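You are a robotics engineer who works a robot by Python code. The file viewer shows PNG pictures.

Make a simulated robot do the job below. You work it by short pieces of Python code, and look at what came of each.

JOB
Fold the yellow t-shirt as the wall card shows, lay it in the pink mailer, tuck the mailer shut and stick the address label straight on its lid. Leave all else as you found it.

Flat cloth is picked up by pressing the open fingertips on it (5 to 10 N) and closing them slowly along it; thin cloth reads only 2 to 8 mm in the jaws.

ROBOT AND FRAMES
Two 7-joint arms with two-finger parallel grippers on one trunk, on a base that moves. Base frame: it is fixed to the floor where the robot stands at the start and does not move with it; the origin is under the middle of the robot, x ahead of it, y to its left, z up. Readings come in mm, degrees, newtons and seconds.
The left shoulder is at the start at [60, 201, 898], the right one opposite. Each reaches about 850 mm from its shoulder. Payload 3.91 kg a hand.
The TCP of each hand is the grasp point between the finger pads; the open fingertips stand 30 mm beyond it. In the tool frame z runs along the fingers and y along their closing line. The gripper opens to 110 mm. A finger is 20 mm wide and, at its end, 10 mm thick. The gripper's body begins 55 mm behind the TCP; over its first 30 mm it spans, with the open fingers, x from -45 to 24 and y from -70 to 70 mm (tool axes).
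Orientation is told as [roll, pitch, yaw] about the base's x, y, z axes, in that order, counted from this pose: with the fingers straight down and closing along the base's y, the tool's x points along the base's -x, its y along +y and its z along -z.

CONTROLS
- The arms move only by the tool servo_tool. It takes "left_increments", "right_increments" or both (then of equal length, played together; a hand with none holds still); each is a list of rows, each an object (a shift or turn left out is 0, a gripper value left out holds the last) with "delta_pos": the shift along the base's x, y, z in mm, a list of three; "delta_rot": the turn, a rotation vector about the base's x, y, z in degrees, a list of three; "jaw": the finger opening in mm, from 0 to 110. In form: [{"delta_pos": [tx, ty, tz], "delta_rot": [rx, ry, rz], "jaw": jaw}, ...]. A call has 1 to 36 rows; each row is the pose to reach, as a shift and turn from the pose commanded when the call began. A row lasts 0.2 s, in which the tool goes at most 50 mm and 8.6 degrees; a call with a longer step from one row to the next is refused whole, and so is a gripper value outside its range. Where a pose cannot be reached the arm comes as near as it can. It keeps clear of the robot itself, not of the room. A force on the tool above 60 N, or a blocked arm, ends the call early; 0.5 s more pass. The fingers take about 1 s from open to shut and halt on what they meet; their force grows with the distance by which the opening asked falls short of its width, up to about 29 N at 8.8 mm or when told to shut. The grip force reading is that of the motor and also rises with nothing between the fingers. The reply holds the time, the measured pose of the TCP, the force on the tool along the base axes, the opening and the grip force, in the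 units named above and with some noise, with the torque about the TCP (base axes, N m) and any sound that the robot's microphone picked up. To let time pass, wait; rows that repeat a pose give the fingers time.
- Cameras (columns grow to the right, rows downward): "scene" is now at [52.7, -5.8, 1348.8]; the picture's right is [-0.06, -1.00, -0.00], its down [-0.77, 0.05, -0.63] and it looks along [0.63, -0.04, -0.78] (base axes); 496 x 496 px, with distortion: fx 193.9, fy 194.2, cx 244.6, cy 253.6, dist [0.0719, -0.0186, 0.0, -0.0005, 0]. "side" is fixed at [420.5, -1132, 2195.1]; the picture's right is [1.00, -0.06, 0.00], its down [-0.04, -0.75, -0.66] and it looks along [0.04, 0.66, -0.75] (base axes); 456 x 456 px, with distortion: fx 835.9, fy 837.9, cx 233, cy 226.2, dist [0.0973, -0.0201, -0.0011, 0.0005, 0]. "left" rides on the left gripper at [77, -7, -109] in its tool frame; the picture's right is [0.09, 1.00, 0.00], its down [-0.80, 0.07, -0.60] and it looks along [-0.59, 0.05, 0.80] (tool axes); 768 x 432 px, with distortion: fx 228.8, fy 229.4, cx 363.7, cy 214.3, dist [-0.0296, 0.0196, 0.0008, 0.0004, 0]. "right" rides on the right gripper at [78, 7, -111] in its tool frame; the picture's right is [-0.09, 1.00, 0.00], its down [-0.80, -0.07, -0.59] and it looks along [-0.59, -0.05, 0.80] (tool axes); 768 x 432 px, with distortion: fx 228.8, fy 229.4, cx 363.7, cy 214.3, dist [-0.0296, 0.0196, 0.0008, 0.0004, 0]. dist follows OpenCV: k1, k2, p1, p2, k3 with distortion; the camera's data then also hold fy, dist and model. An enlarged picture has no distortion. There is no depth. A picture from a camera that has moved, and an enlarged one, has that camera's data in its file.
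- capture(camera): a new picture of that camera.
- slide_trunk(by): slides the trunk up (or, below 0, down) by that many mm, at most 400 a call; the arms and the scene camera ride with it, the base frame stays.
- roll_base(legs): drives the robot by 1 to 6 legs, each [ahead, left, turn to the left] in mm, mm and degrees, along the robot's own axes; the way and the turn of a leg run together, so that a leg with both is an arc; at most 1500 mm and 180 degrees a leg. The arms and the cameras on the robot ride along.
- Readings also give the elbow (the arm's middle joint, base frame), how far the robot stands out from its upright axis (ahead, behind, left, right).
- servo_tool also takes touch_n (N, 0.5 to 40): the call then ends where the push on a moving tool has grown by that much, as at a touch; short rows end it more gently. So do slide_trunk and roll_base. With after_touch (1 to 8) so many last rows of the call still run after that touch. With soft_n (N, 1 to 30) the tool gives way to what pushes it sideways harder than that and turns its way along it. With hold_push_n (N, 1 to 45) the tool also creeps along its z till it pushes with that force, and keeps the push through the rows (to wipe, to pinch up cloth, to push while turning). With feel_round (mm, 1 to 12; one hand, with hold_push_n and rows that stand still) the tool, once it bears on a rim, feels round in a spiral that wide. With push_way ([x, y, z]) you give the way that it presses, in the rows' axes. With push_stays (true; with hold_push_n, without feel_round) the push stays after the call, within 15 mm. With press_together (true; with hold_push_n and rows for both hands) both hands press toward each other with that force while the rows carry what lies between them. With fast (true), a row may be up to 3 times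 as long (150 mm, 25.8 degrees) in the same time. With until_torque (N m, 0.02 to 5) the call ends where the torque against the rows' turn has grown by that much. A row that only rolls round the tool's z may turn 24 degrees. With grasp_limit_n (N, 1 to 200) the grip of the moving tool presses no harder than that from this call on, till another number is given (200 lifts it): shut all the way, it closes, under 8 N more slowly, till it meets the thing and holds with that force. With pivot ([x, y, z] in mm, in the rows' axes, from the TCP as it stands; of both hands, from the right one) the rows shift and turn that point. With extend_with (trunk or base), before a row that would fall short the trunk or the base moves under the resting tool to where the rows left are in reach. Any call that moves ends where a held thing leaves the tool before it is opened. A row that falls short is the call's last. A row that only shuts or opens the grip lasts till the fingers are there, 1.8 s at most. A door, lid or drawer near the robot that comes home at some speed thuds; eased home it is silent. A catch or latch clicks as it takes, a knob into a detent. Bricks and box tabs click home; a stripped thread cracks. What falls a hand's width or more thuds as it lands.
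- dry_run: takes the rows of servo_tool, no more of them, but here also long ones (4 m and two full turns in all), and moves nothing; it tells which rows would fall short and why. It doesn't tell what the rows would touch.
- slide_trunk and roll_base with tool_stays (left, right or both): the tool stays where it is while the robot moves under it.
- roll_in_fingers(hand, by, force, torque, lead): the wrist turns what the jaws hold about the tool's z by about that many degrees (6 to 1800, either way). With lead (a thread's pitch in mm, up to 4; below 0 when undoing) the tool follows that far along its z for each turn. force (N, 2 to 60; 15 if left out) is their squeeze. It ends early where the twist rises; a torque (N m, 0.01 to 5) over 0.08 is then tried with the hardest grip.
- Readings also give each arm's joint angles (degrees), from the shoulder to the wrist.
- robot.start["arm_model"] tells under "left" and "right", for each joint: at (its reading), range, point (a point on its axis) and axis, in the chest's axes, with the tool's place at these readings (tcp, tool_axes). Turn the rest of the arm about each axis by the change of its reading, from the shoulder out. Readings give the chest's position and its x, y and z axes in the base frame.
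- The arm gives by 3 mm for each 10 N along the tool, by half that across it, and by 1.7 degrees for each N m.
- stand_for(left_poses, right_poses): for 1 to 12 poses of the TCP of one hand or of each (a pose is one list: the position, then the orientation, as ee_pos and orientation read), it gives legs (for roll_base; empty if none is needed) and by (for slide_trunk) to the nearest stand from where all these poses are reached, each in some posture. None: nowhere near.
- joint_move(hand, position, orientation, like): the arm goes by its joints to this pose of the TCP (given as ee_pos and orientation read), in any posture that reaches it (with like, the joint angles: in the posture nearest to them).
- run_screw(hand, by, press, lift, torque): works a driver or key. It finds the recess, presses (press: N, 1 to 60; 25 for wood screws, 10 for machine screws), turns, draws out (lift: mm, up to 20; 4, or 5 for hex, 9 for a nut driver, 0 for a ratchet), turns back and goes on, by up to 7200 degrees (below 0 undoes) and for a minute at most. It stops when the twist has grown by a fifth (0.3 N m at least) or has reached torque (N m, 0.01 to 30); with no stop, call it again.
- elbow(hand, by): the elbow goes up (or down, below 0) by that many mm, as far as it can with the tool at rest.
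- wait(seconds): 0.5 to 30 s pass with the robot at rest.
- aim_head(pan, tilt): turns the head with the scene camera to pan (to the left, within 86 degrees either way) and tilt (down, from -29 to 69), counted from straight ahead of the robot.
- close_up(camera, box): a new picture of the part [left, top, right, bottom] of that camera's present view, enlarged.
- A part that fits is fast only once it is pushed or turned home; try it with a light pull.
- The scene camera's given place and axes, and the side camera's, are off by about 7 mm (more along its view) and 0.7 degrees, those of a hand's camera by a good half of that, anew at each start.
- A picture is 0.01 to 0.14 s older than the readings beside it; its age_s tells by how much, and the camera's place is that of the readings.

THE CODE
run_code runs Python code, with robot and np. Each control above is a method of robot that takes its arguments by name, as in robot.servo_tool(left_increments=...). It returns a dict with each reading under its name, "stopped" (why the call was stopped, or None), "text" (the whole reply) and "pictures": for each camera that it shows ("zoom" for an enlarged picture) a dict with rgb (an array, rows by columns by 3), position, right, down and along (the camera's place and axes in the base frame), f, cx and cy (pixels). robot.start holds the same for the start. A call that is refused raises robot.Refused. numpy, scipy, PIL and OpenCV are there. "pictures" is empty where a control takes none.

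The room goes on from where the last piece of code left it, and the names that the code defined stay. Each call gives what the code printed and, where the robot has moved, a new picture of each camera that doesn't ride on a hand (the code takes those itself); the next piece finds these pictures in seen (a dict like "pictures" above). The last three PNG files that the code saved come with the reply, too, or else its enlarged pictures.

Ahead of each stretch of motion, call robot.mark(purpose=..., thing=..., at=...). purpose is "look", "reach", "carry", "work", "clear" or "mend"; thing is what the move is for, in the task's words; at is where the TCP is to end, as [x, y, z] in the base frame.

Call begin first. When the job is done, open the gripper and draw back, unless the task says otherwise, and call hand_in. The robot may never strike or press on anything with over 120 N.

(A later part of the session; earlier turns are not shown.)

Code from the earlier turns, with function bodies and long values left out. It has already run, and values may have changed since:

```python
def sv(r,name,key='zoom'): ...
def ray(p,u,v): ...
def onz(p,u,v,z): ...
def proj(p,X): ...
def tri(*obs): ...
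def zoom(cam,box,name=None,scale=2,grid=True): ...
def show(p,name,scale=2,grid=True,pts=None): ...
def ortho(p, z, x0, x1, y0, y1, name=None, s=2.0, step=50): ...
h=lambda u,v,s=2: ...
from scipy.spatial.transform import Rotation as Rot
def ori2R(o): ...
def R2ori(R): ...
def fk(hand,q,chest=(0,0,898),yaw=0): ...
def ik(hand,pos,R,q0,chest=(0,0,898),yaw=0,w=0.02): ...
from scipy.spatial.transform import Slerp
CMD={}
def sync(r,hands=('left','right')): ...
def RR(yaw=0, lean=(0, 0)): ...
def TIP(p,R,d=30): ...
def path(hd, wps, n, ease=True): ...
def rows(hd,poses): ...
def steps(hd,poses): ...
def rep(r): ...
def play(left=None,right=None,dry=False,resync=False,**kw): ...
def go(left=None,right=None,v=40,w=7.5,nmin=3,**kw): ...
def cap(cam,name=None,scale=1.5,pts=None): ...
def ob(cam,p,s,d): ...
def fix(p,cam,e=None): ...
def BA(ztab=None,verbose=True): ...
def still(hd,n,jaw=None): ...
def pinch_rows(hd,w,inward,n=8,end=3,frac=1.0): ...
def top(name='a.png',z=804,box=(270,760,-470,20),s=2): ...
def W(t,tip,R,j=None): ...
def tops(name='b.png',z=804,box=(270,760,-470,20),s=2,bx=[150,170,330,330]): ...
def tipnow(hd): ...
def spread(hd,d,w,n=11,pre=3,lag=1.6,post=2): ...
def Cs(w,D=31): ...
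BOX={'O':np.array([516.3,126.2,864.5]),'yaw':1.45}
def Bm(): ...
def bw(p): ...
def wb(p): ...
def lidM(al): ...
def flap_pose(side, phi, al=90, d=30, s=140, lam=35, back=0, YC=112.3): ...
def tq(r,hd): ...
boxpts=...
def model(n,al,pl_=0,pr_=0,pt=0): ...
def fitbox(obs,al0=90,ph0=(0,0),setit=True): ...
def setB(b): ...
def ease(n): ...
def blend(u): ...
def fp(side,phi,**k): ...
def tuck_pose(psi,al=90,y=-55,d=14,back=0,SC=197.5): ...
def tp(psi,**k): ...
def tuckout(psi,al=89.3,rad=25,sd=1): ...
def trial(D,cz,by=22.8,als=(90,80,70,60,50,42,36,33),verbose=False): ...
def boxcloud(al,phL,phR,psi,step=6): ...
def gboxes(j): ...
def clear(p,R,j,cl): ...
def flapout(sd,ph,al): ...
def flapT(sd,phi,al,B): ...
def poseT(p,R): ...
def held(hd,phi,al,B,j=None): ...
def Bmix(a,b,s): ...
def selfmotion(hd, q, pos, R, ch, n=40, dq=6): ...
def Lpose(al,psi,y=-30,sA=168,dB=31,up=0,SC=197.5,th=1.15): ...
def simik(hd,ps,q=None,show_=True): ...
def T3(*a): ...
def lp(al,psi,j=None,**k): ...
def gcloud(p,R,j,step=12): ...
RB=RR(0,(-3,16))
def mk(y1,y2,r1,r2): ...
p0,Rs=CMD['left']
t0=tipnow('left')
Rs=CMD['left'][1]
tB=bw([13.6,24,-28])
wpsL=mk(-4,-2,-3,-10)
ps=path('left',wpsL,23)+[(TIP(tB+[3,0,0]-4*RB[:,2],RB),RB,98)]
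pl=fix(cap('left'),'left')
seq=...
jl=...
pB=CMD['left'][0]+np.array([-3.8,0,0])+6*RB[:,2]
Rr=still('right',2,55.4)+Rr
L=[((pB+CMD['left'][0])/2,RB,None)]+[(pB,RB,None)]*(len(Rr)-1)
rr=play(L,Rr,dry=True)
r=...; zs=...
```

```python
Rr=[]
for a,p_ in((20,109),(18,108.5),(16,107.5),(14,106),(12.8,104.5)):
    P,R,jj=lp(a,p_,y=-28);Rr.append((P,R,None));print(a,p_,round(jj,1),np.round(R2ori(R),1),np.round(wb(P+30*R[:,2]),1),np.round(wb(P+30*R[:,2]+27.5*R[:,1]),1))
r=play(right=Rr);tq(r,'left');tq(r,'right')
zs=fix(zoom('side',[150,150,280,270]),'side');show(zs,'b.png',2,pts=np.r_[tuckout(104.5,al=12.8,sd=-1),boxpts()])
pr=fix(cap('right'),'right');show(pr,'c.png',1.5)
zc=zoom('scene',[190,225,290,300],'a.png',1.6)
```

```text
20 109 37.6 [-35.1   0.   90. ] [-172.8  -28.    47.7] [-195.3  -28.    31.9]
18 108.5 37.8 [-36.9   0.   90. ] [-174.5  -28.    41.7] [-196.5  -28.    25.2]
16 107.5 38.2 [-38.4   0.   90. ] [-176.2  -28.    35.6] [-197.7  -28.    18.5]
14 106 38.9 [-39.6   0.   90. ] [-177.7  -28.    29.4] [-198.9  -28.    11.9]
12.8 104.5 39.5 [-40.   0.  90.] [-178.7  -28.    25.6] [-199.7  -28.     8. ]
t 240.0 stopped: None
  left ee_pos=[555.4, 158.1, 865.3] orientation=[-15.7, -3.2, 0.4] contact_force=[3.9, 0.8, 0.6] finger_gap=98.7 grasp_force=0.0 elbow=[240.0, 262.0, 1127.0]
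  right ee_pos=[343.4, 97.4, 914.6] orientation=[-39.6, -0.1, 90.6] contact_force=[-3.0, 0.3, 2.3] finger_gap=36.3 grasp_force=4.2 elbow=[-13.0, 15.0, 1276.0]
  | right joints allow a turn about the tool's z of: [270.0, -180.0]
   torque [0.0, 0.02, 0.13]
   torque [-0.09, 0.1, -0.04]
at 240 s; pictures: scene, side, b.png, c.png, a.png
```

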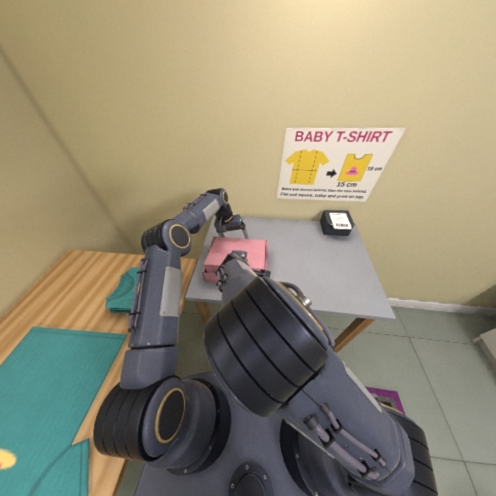

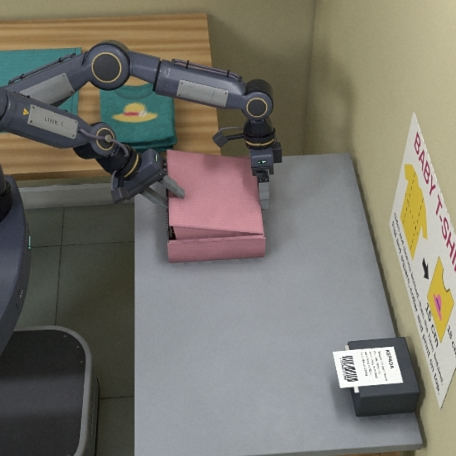

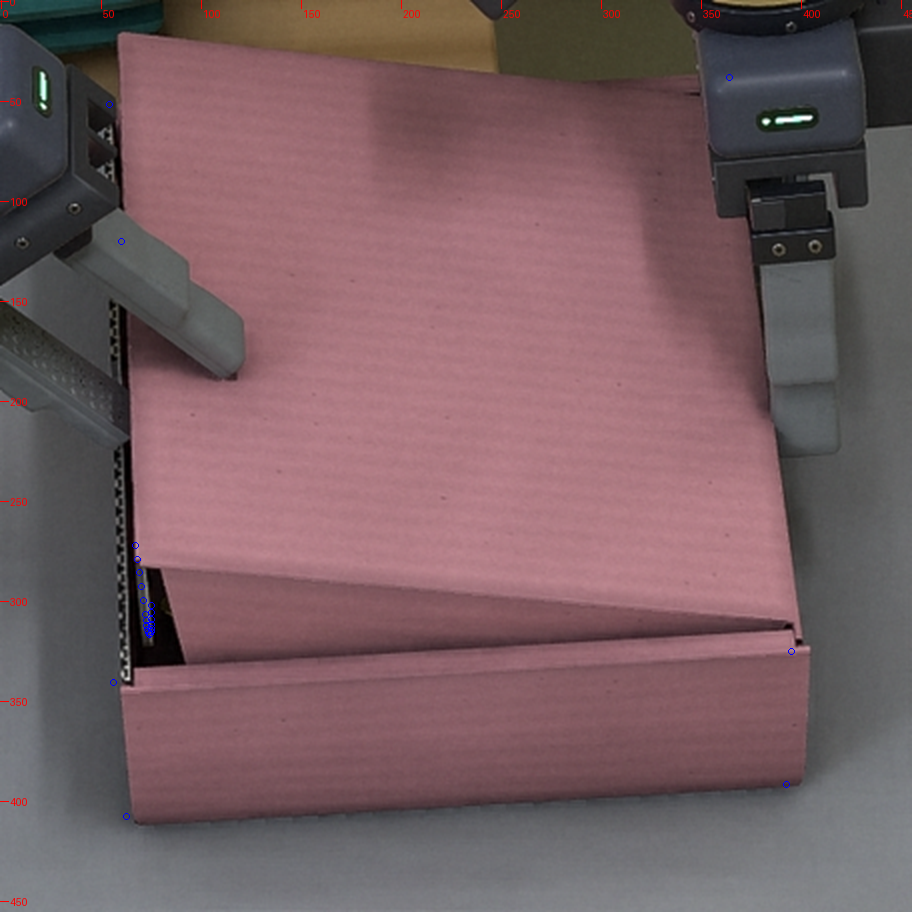

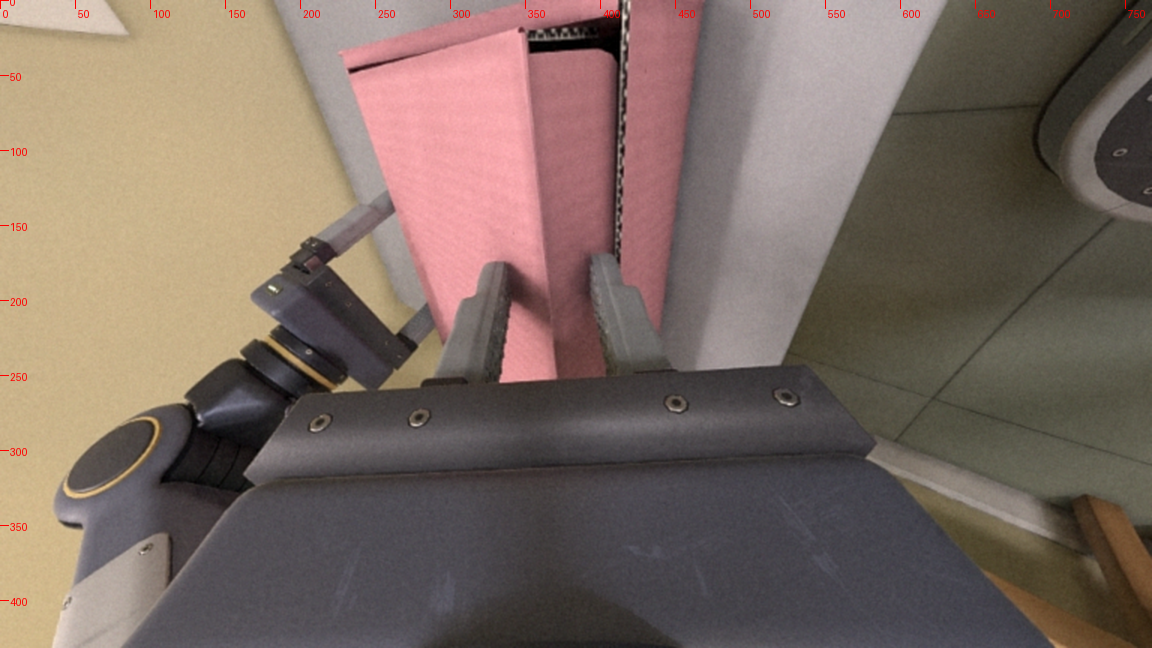

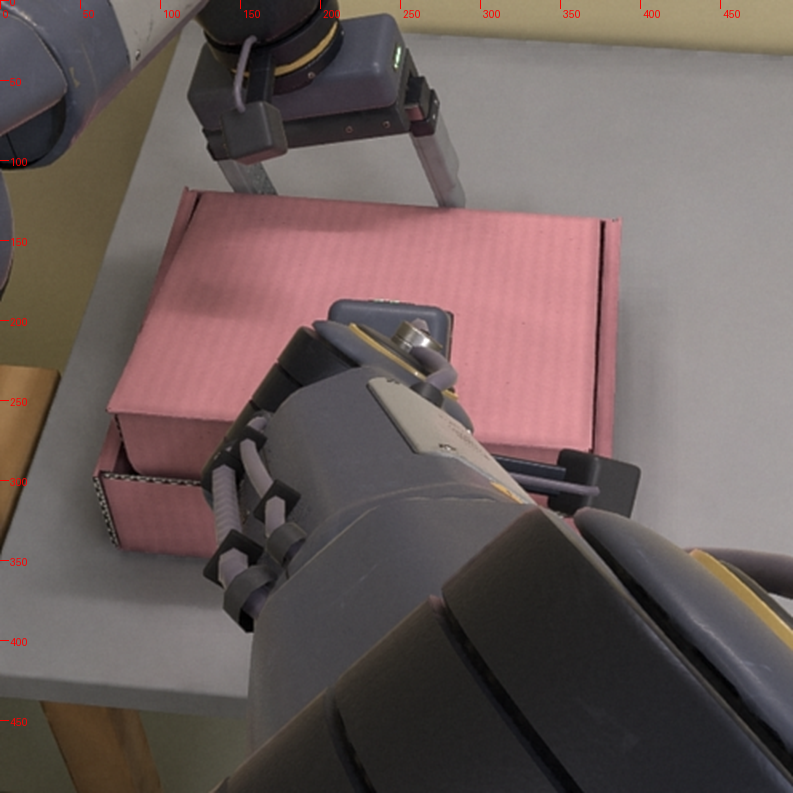

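```python
def Apose(A,th,j):
    R=tuck_pose(th,al=90)[1];return (TIP(bw(A)+R[:,1]*j/2,R),R,j)
A0=wb(tipnow('right')-CMD['right'][1][:,1]*17.5);print(A0,R2ori(tuck_pose(40,al=90)[1]))
Rr=[]
for z_,th,j in((36,34,35),(33.5,27,35),(30,20,38.5),(25,13,42),(19,7,46),(13,3,50),(9,1,50)):
    Rr.append(Apose([-np.sqrt(169.3**2-z_**2),-28,z_],th,j));P,R,_=Rr[-1];print(np.round(wb(P+30*R[:,2]+(j/2+10)*R[:,1]),1))
robot.mark(purpose='work',thing="mailer's lid",at=[float(x) for x in Apose([-169,-28,0],0,50)[0]])
r=play(right=Rr);tq(r,'left');tq(r,'right')
zs=fix(zoom('side',[150,150,280,270]),'side');show(zs,'b.png',2)
```

```text
[-165.3  -28.    36.9] [-40.   0.  90.]
[-202.7  -28.    10.8]
[-206.   -28.    13.1]
[-212.2  -28.    13.4]
[-218.1  -28.    13.3]
[-223.8  -28.    12.2]
[-228.7  -28.     9.9]
[-229.1  -28.     8. ]
t 241.7 stopped: None
  left ee_pos=[554.4, 157.6, 865.1] orientation=[-15.7, -3.2, 0.1] contact_force=[0.0, 0.2, 0.0] finger_gap=98.7 grasp_force=0.0 elbow=[240.0, 263.0, 1129.0]
  right ee_pos=[348.2, 97.3, 904.7] orientation=[-0.5, -0.5, 90.5] contact_force=[0.3, 0.0, 3.1] finger_gap=49.9 grasp_force=0.0 elbow=[121.0, -66.0, 1260.0]
  | right joints allow a turn about the tool's z of: [260.0, -140.0]
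   torque [0.01, 0.0, 0.0]
   torque [0.05, 0.03, 0.01]
at 242 s; pictures: scene, side, b.png
```

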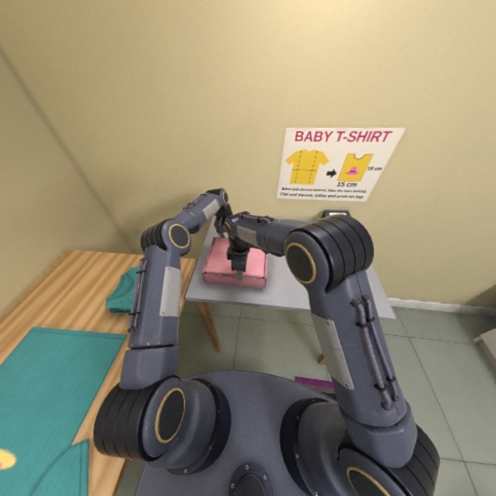

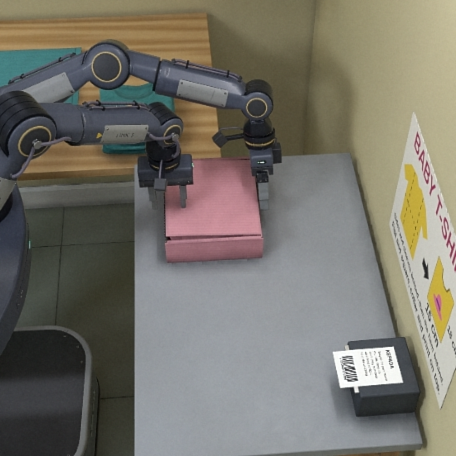

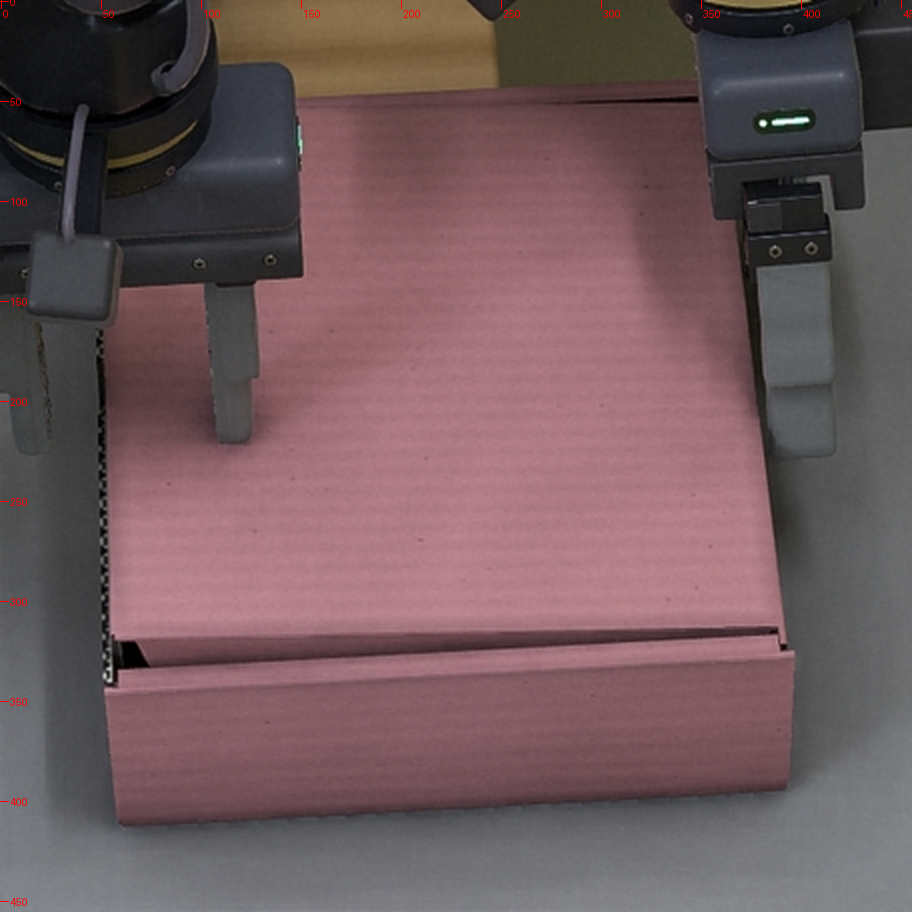

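```python
p0,Rq=CMD['right']
r=play(right=[(p0+[0,0,-d],Rq,None) for d in(3,6,8,10,11.5,13,14.5)],touch_n=6);tq(r,'right');print(wb(np.array(r['right_ee_pos'])+30*Rq[:,2]))
zs=fix(zoom('side',[150,150,280,270]),'side');show(zs,'b.png',2)
pr=fix(cap('right'),'right');show(pr,'c.png',1.5)
```

```text
!! off right 3.2
t 243.3 stopped: None
  left ee_pos=[554.5, 157.6, 865.0] orientation=[-15.7, -3.1, 0.1] contact_force=[-0.3, 0.2, 0.1] finger_gap=98.7 grasp_force=0.1 elbow=[240.0, 263.0, 1128.0]
  right ee_pos=[348.0, 97.3, 891.7] orientation=[-0.5, -0.5, 90.5] contact_force=[-0.8, -0.4, 6.7] finger_gap=49.9 grasp_force=0.0 elbow=[125.0, -63.0, 1256.0]
  | right joints allow a turn about the tool's z of: [260.0, -140.0]
   torque [-0.02, -0.11, 0.01]
[-194.5  -28.    -2.8]
at 243 s; pictures: scene, side, b.png, c.png
```

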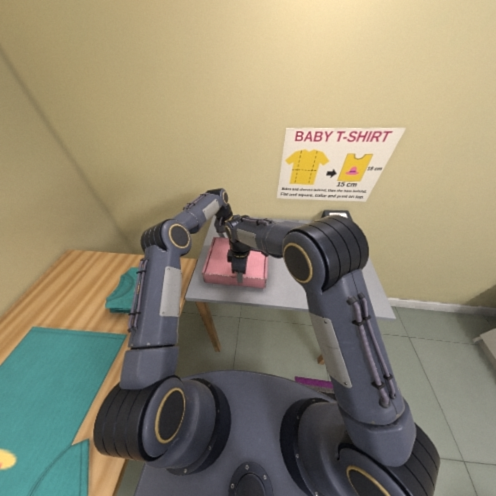

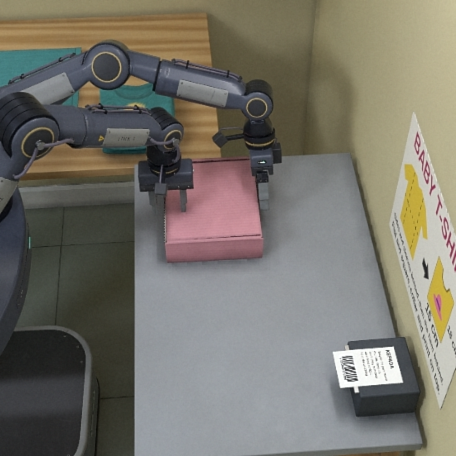

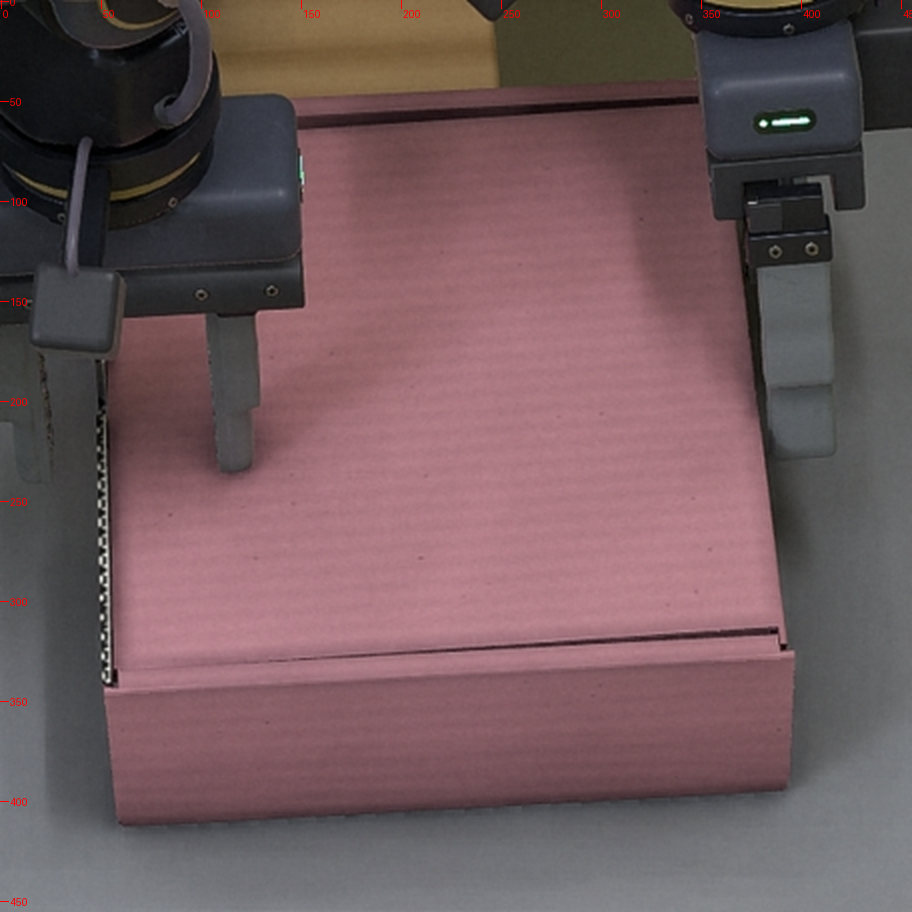

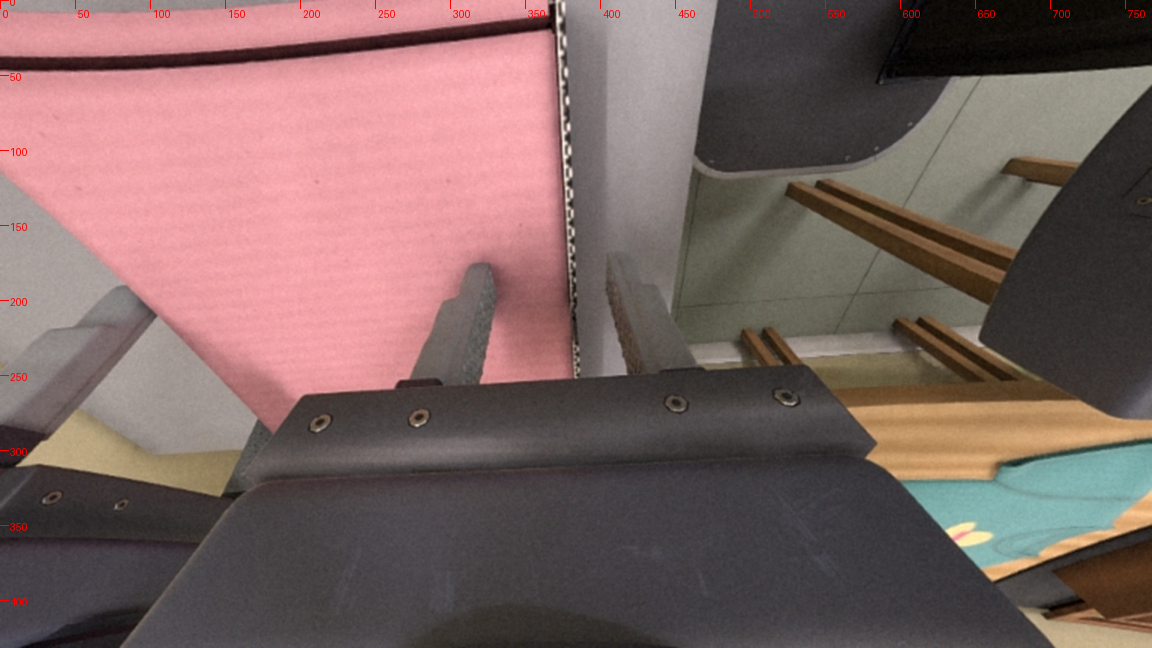

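```python
LB={'nl':np.array([649.6,-290.3,873]),'nr':np.array([652.2,-365.7,873]),'fl':np.array([761.5,-285.9,873]),'fr':np.array([765.6,-359.9,873])}
zs=fix(zoom('side',[320,325,430,425]),'side');show(zs,'b.png',2,pts=np.array(list(LB.values())))
zc=fix(zoom('scene',[305,195,370,250]),'scene');show(zc,'a.png',1.6,pts=np.array(list(LB.values())))
def HR(yaw,pitch): return Rot.from_euler('z',yaw,degrees=True).as_matrix()@ori2R([-(90-pitch),0,90])
RG=HR(2.4,4);print(np.round(RG,2))
tG=np.array([667.,-327.3,873]);tP=tG-62*RG[:,2]
t0=tipnow('right');Rq=CMD['right'][1];slR=Slerp([0,1],Rot.from_matrix([Rq,RG]))
wR=[W(.14,t0+[2,-4,38],Rq,46),W(.5,[450,-130,925],slR(.45).as_matrix(),36),W(.82,tP+[-35,22,16],slR(.92).as_matrix(),28),W(1,tP,RG,26)]
ps=path('right',wR,20);print(steps('right',ps))
o=simik('right',ps,show_=False)
tab2={'table':np.array([[x,y,801] for x in np.arange(272,815,12) for y in np.arange(-447,290,12)]),'disp':np.array([[x,y,z] for x in np.arange(675,795,8) for y in np.arange(-385,-260,8) for z in(810,830,850,871)])}
cl={**boxcloud(0,90,90,90),**tab2}
for (p,R,j),(q,e,el,wr) in zip(ps,o): print(np.round(p+30*R[:,2]),round(j),list(clear(p,R,j,cl).values()),np.round(q),round(e,1),np.round(el))
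```

```text
[[ 0.  -0.1  1. ]
 [-1.  -0.   0. ]
 [ 0.  -1.  -0.1]]
(np.float64(51.165346428038276), np.float64(7.653754032904735))
[349.  97. 869.] 49 ['17 rim', '5 lid', '90 rim', '127 rim', '170 rim'] [-46.  58. -18.  75.  -2.  60. -54.] 0.0 [ 124.  -62. 1258.]
[350.  96. 881.] 48 ['23 rim', '17 lid', '102 rim', '139 rim', '182 rim'] [-46.  57. -18.  74.  -2.  61. -54.] 0.0 [ 121.  -65. 1262.]
[350.  95. 892.] 47 ['31 rim', '28 lid', '112 rim', '149 rim', '192 rim'] [-47.  56. -18.  73.  -2.  63. -54.] 0.0 [ 119.  -68. 1266.]
[353.  91. 899.] 45 ['35 rim', '35 lid', '118 rim', '155 rim', '198 rim'] [-47.  55. -19.  75.  -3.  61. -54.] 0.0 [ 113.  -71. 1272.]
[361.  76. 904.] 44 ['36 rim', '42 lid', '121 rim', '158 rim', '201 rim'] [-49.  52. -21.  80.  -6.  55. -53.] 0.0 [  99.  -78. 1285.]
[373.  47. 909.] 43 ['37 rim', '50 lid', '120 rim', '159 rim', '200 rim'] [-50.  48. -24.  87.  -9.  47. -53.] 0.0 [  87.  -93. 1298.]
[390.   7. 914.] 41 ['39 rim', '57 rim', '115 rim', '158 rim', '196 rim'] [-49.  44. -27.  93. -13.  39. -54.] 0.0 [  78. -112. 1309.]
[409. -41. 919.] 39 ['53 rim', '71 rim', '109 rim', '168 rim', '188 rim'] [-48.  40. -31.  99. -16.  29. -56.] 0.0 [  72. -132. 1317.]
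[430. -88. 922.] 38 ['91 rim', '105 rim', '118 rim', '189 rim', '183 rim'] [-45.  37. -35. 103. -20.  19. -58.] 0.0 [  71. -150. 1321.]
[ 450. -130.  925.] 36 ['106 table', '135 table', '132 rim', '204 table', '187 rim'] [-42.  36. -38. 106. -22.   9. -61.] 0.0 [  75. -163. 1320.]
[ 472. -169.  924.] 34 ['103 table', '136 table', '138 table', '190 table', '192 rim'] [-38.  37. -41. 108. -24.  -5. -62.] 0.0 [  89. -169. 1314.]
[ 497. -210.  918.] 33 ['96 table', '131 table', '119 table', '170 table', '176 table'] [-30.  40. -42. 108. -25. -18. -64.] 0.0 [ 115. -180. 1299.]
[ 522. -248.  910.] 31 ['87 table', '123 table', '97 table', '147 table', '147 table'] [-22.  45. -42. 106. -26. -31. -64.] 0.0 [ 145. -192. 1276.]
[ 544. -279.  902.] 30 ['78 table', '115 table', '77 table', '124 table', '118 table'] [-15.  50. -41. 102. -26. -42. -65.] 0.0 [ 175. -205. 1247.]
[ 562. -301.  896.] 29 ['71 table', '109 table', '58 table', '103 table', '92 table'] [-10.  55. -40.  97. -24. -51. -66.] 0.0 [ 198. -216. 1218.]
[ 575. -312.  891.] 28 ['65 table', '103 disp', '47 table', '89 table', '74 table'] [ -7.  58. -39.  94. -22. -57. -66.] 0.0 [ 212. -223. 1197.]
[ 586. -320.  887.] 27 ['60 table', '92 disp', '40 table', '81 table', '65 table'] [ -5.  61. -39.  90. -21. -58. -66.] 0.0 [ 219. -228. 1183.]
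[ 594. -326.  883.] 27 ['56 table', '83 disp', '33 table', '74 table', '56 table'] [ -3.  63. -38.  88. -21. -59. -66.] 0.0 [ 225. -232. 1171.]
[ 600. -329.  880.] 26 ['52 table', '76 disp', '28 table', '68 table', '49 table'] [ -2.  64. -38.  85. -20. -60. -66.] 0.0 [ 230. -235. 1162.]
[ 605. -330.  877.] 26 ['49 table', '71 disp', '24 table', '63 table', '43 table'] [ -1.  65. -38.  84. -19. -61. -66.] 0.0 [ 233. -236. 1154.]
at 243 s; pictures: b.png, a.png
```

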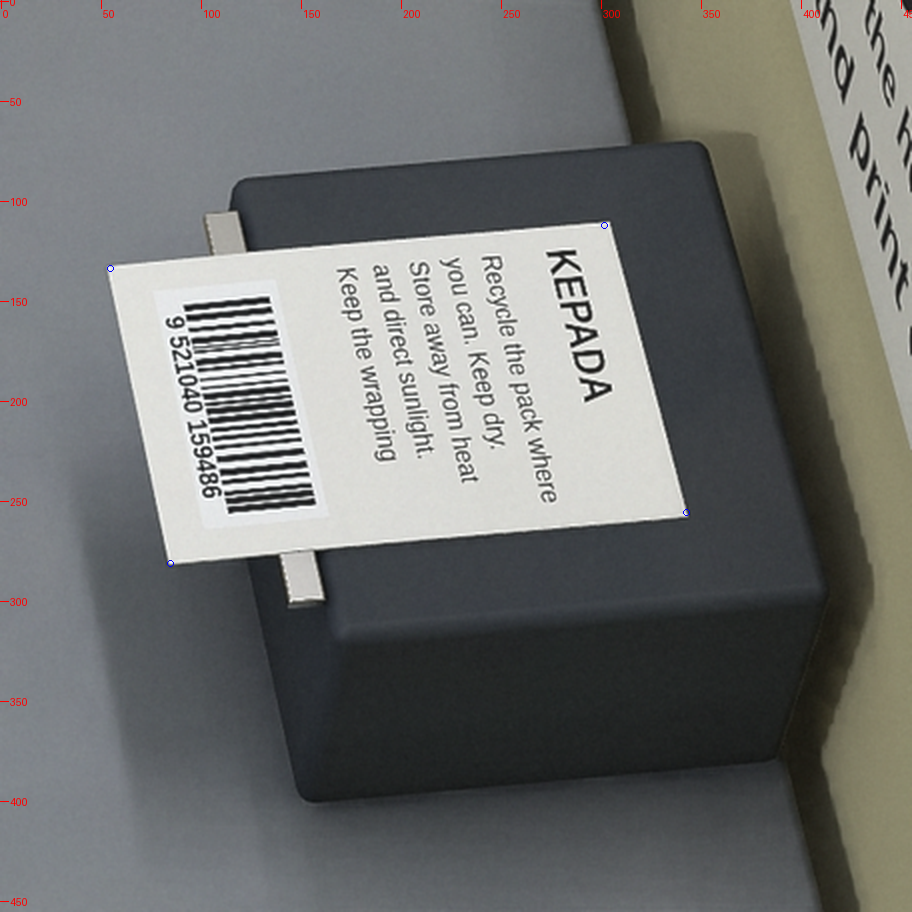

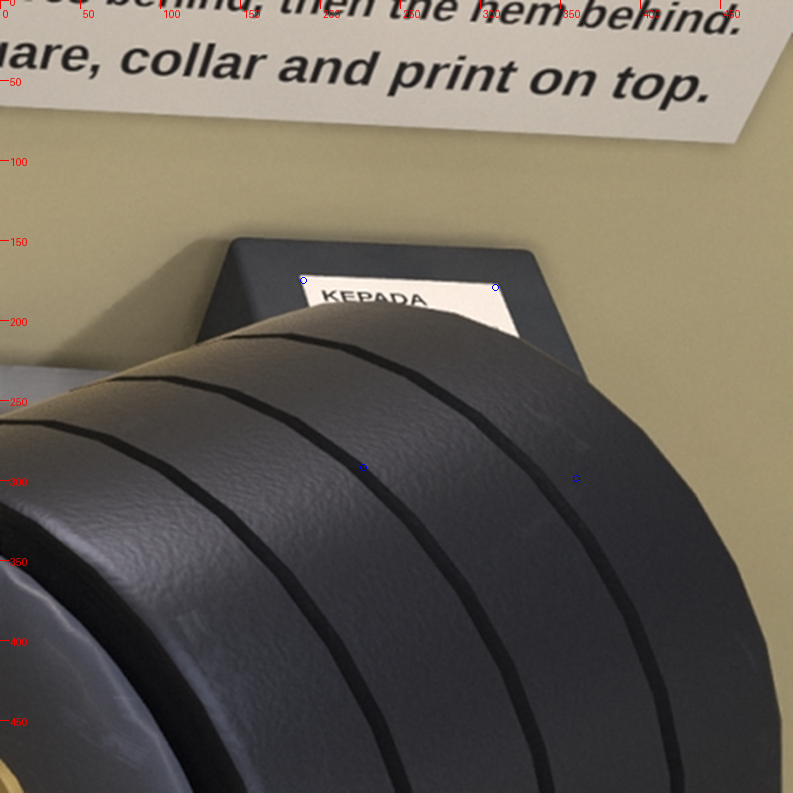

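```python
RV=RR(0,(0,0));tl=tipnow('left')
wL=[W(.3,tl+[4,12,52],RB,90),W(.62,bw([-8,16,62]),RR(0,(-1,7)),55),W(1,bw([-48,0,72]),RV,34)]
n=22;psR=path('right',wR,n);psL=path('left',wL,n)
print(min(float(v.split()[0]) for (p,R,j),(p2,R2_,j2) in zip(psL,psR) for v in clear(p,R,j,{'r':gcloud(p2,R2_,j2,20)}).values()))
rr=play(psL,psR,dry=True)
if 'every row' in rr['text']:
    robot.mark(purpose='reach',thing='address label',at=[float(x) for x in TIP(tG,RG)])
    r=play(psL,psR);print(r['right_joint angles'],r['chest position'])
    pr=fix(cap('right'),'right');show(pr,'c.png',1.5,pts=np.array(list(LB.values())))
    zs=fix(zoom('side',[150,150,280,270]),'side');show(zs,'b.png',2)
    pl=fix(cap('left'),'left');show(pl,'a.png',1.5,pts=np.array(boxpts()))
```

```text
52.0
left max step 10.8 mm 1.6 deg
right max step 46.4 mm 7.0 deg
every row is in reach
t 248.8 stopped: None
  left ee_pos=[494.7, 126.7, 968.6] orientation=[0.2, -0.1, -0.2] contact_force=[0.1, 0.4, 0.1] finger_gap=35.1 grasp_force=0.2 elbow=[197.0, 224.0, 1217.0]
  right ee_pos=[575.6, -330.4, 879.5] orientation=[-85.5, 0.2, 92.8] contact_force=[0.7, 2.6, 0.5] finger_gap=26.1 grasp_force=0.1 elbow=[227.0, -246.0, 1159.0]
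  | left joints allow a turn about the tool's z of: [200.0, -170.0]
  | right joints allow a turn about the tool's z of: [360.0, -170.0]
[-0.4, 63.8, -35.2, 84.1, -21.1, -59.9, -68.2] [-132.6, 5.4, 1017.9]
at 249 s; pictures: scene, side, c.png, b.png, a.png
```

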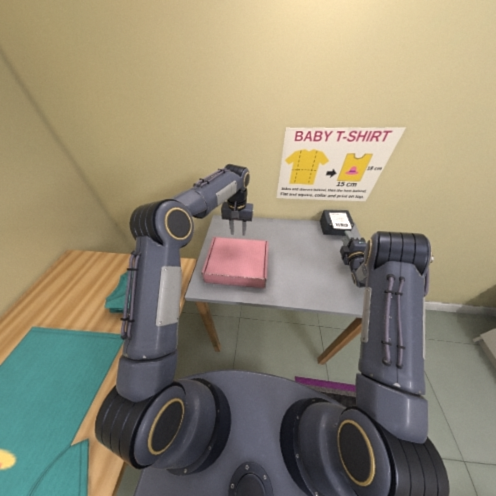

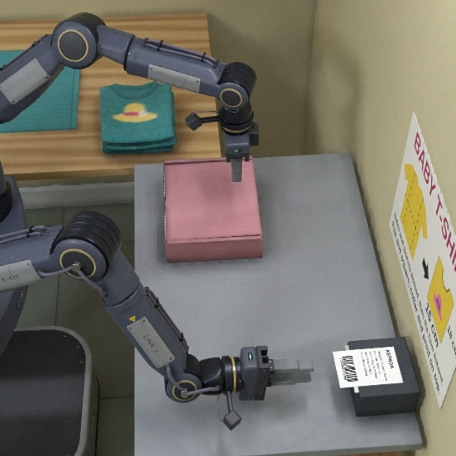

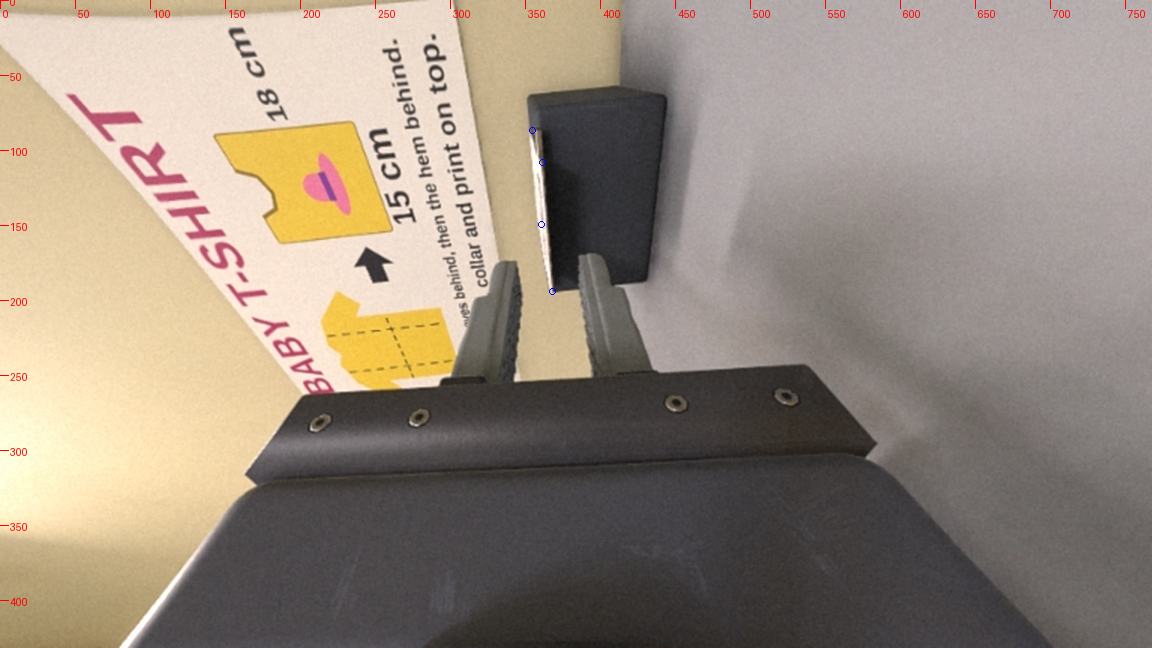

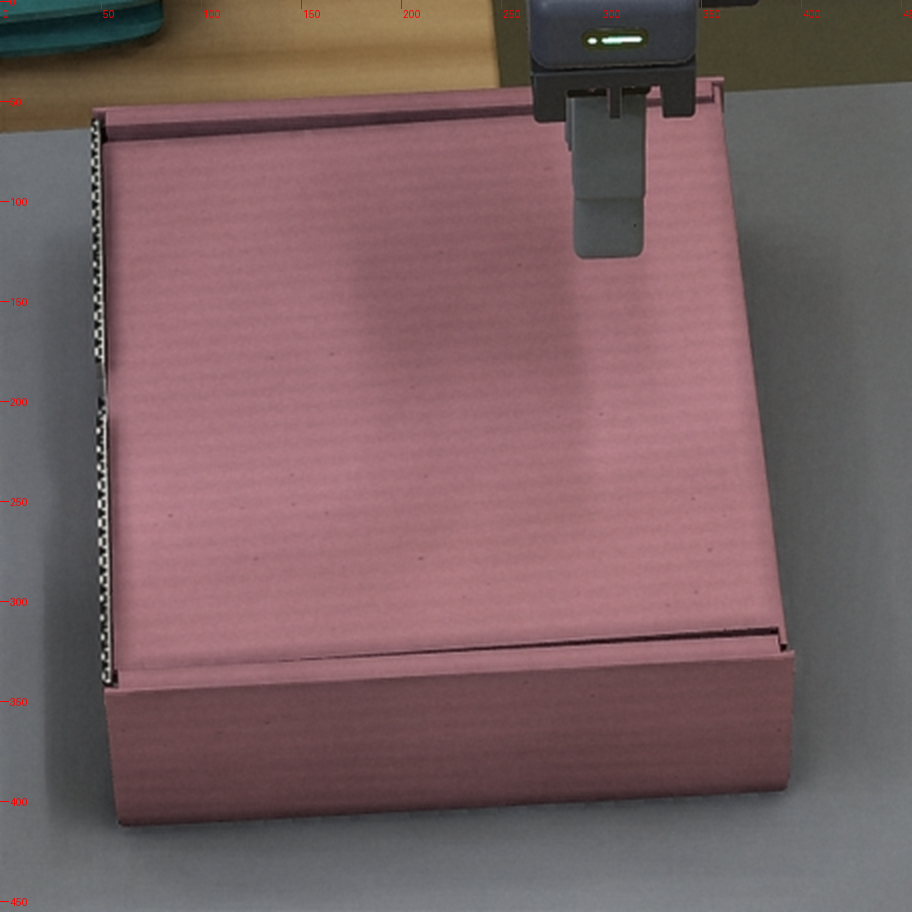

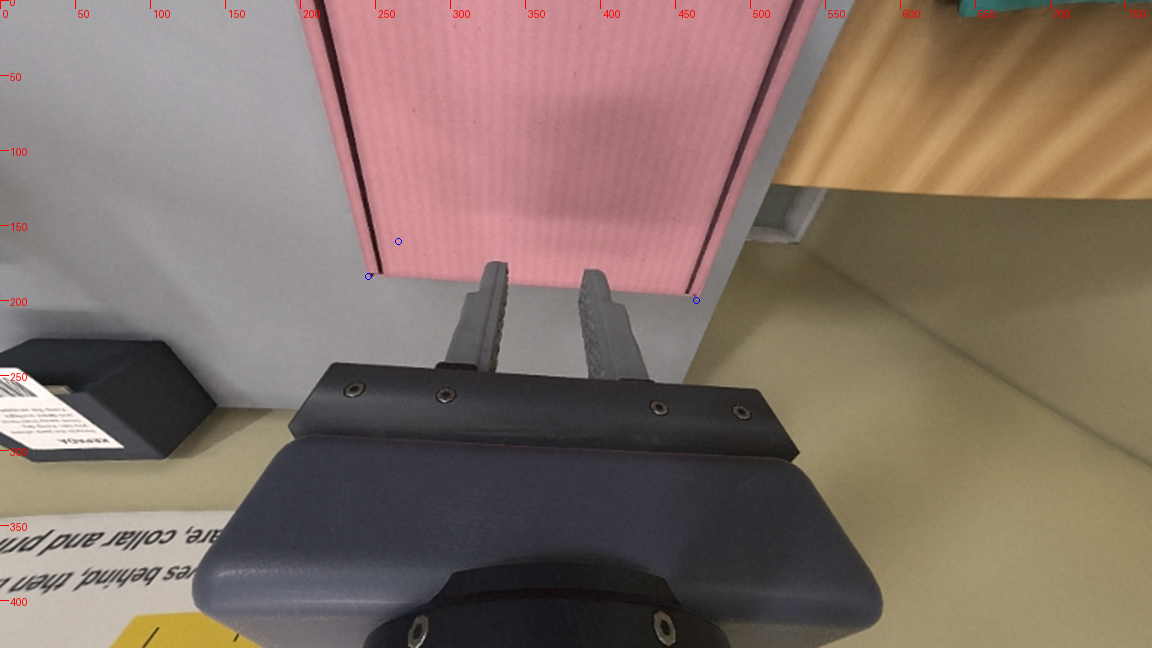

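```python
zr=fix(zoom('right',[320,70,420,210]),'right');show(zr,'c.png',1.5,pts=np.array(list(LB.values())))
zs=fix(zoom('side',[320,325,430,425]),'side');show(zs,'b.png',2)
zc=fix(zoom('scene',[310,200,365,245]),'scene');show(zc,'a.png',1.6,pts=np.array(list(LB.values())))
```

```text
at 249 s; pictures: c.png, b.png, a.png
```

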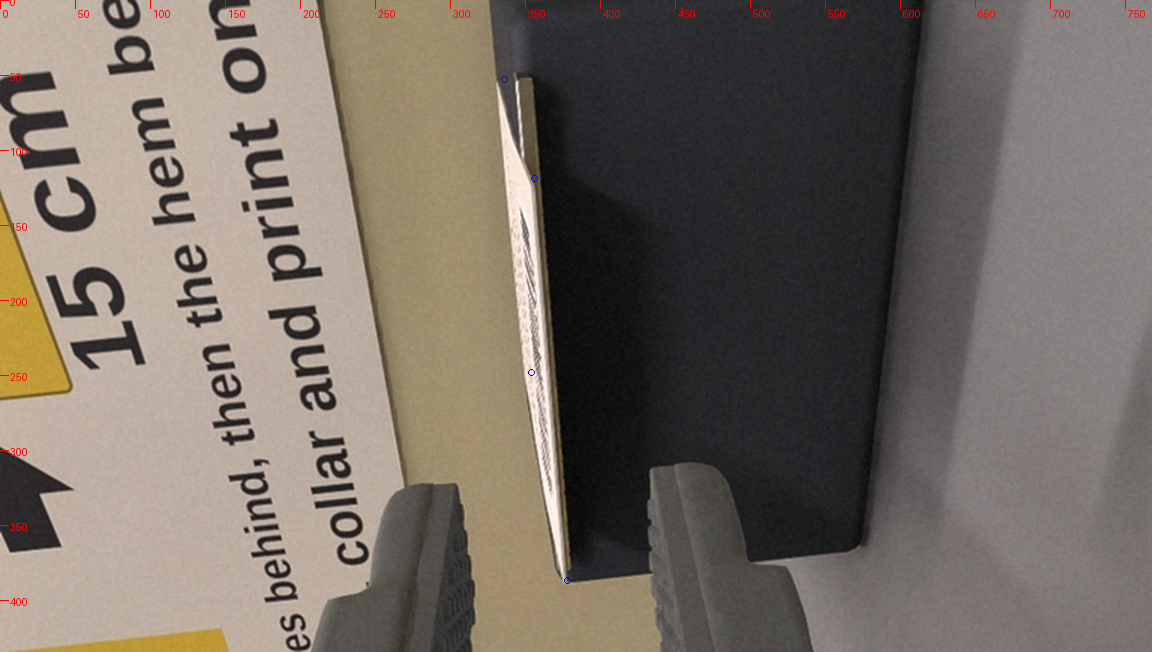

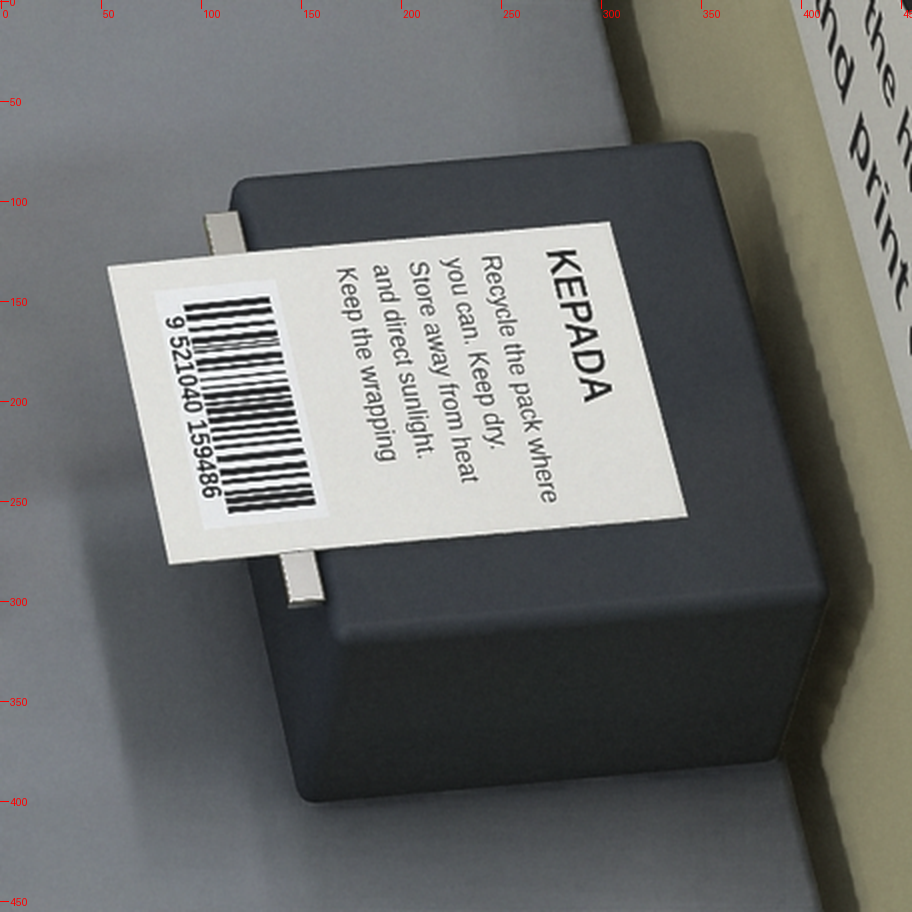

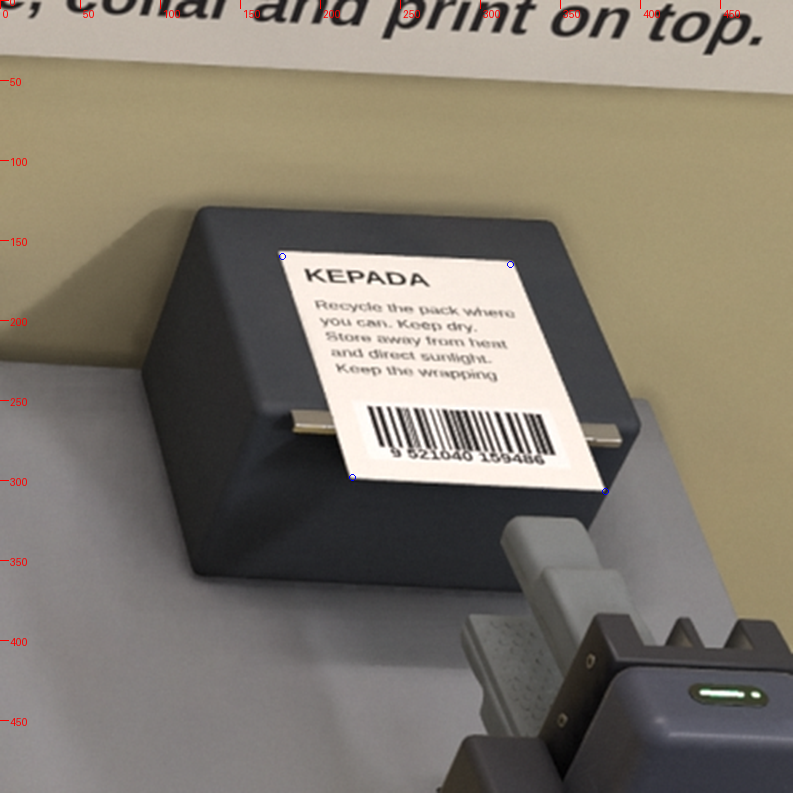

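```python
for nm,a in {'nl':((zr,1.5,566,581),(zs,2,107,267),(zc,1.6,348,478)),'nr':((zr,1.5,533,178),(zs,2,169,564),(zc,1.6,606,491)),
 'fr':((zr,1.5,497,82),(zs,2,688,517),(zc,1.6,513,261)),'fl':((zs,2,610,222),(zc,1.6,278,251)),
 'barR':((zr,1.5,519,77),(zs,2,288,602),(zc,1.6,621,439)),'barL':((zs,2,204,213),(zc,1.6,293,426))}.items():
    P=T3(*a);print(nm,np.round(P,1))
    if nm in LB: LB[nm]=P
d=(LB['fl']+LB['fr']-LB['nl']-LB['nr'])/2;print(d,np.degrees(np.arctan2(d[1],d[0])),np.degrees(np.arcsin(d[2]/np.linalg.norm(d))))
e=LB['nl']-LB['nr'];print(e,np.degrees(np.arctan2(-e[0],e[1])))
```

```text
nl [ 649.3 -289.5  872.8]
nr [ 651.9 -365.8  873.2]
fr [ 765.5 -360.4  874.3]
fl [ 763.  -284.7  873.3]
barR [ 676.6 -375.9  873.1]
barL [ 672.8 -276.2  872.2]
[113.7   5.1   0.8] 2.5694022795261846 0.40290177843333347
[-2.6 76.3 -0.4] 1.9516567126719337
at 249 s; pictures: none, as the robot has not moved
```

```python
RG=HR(2.4,1);tG=np.array([668.8,-326.8,873.0])
ps=[]
for b,pit,j,dz in((48,3.2,24,2.5),(32,2.2,20,1.2),(17,1.4,16,.4),(6,1,12,0),(0,1,9,0),(0,1,0,0)):
    R=HR(2.4,pit);ps.append((TIP(tG-b*RG[:,2]+[0,0,dz-b*.017],R),R,j))
r=play(right=ps);tq(r,'right')
zr=fix(zoom('right',[300,60,440,260]),'right');show(zr,'c.png',1.5)
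zs=fix(zoom('side',[300,325,430,425]),'side');show(zs,'b.png',2,pts=np.array(list(LB.values())))
```

```text
t 250.8 stopped: None
  left ee_pos=[494.4, 126.1, 968.2] orientation=[0.2, -0.1, -0.3] contact_force=[0.1, 0.1, 0.0] finger_gap=35.1 grasp_force=0.1 elbow=[198.0, 224.0, 1217.0]
  right ee_pos=[639.0, -327.5, 876.2] orientation=[-88.8, 0.1, 93.0] contact_force=[0.1, 2.3, 3.5] finger_gap=0.0 grasp_force=29.1 elbow=[244.0, -246.0, 1114.0]
  | right joints allow a turn about the tool's z of: [360.0, -170.0]
   torque [0.07, -0.13, -0.28]
at 251 s; pictures: scene, side, c.png, b.png
```

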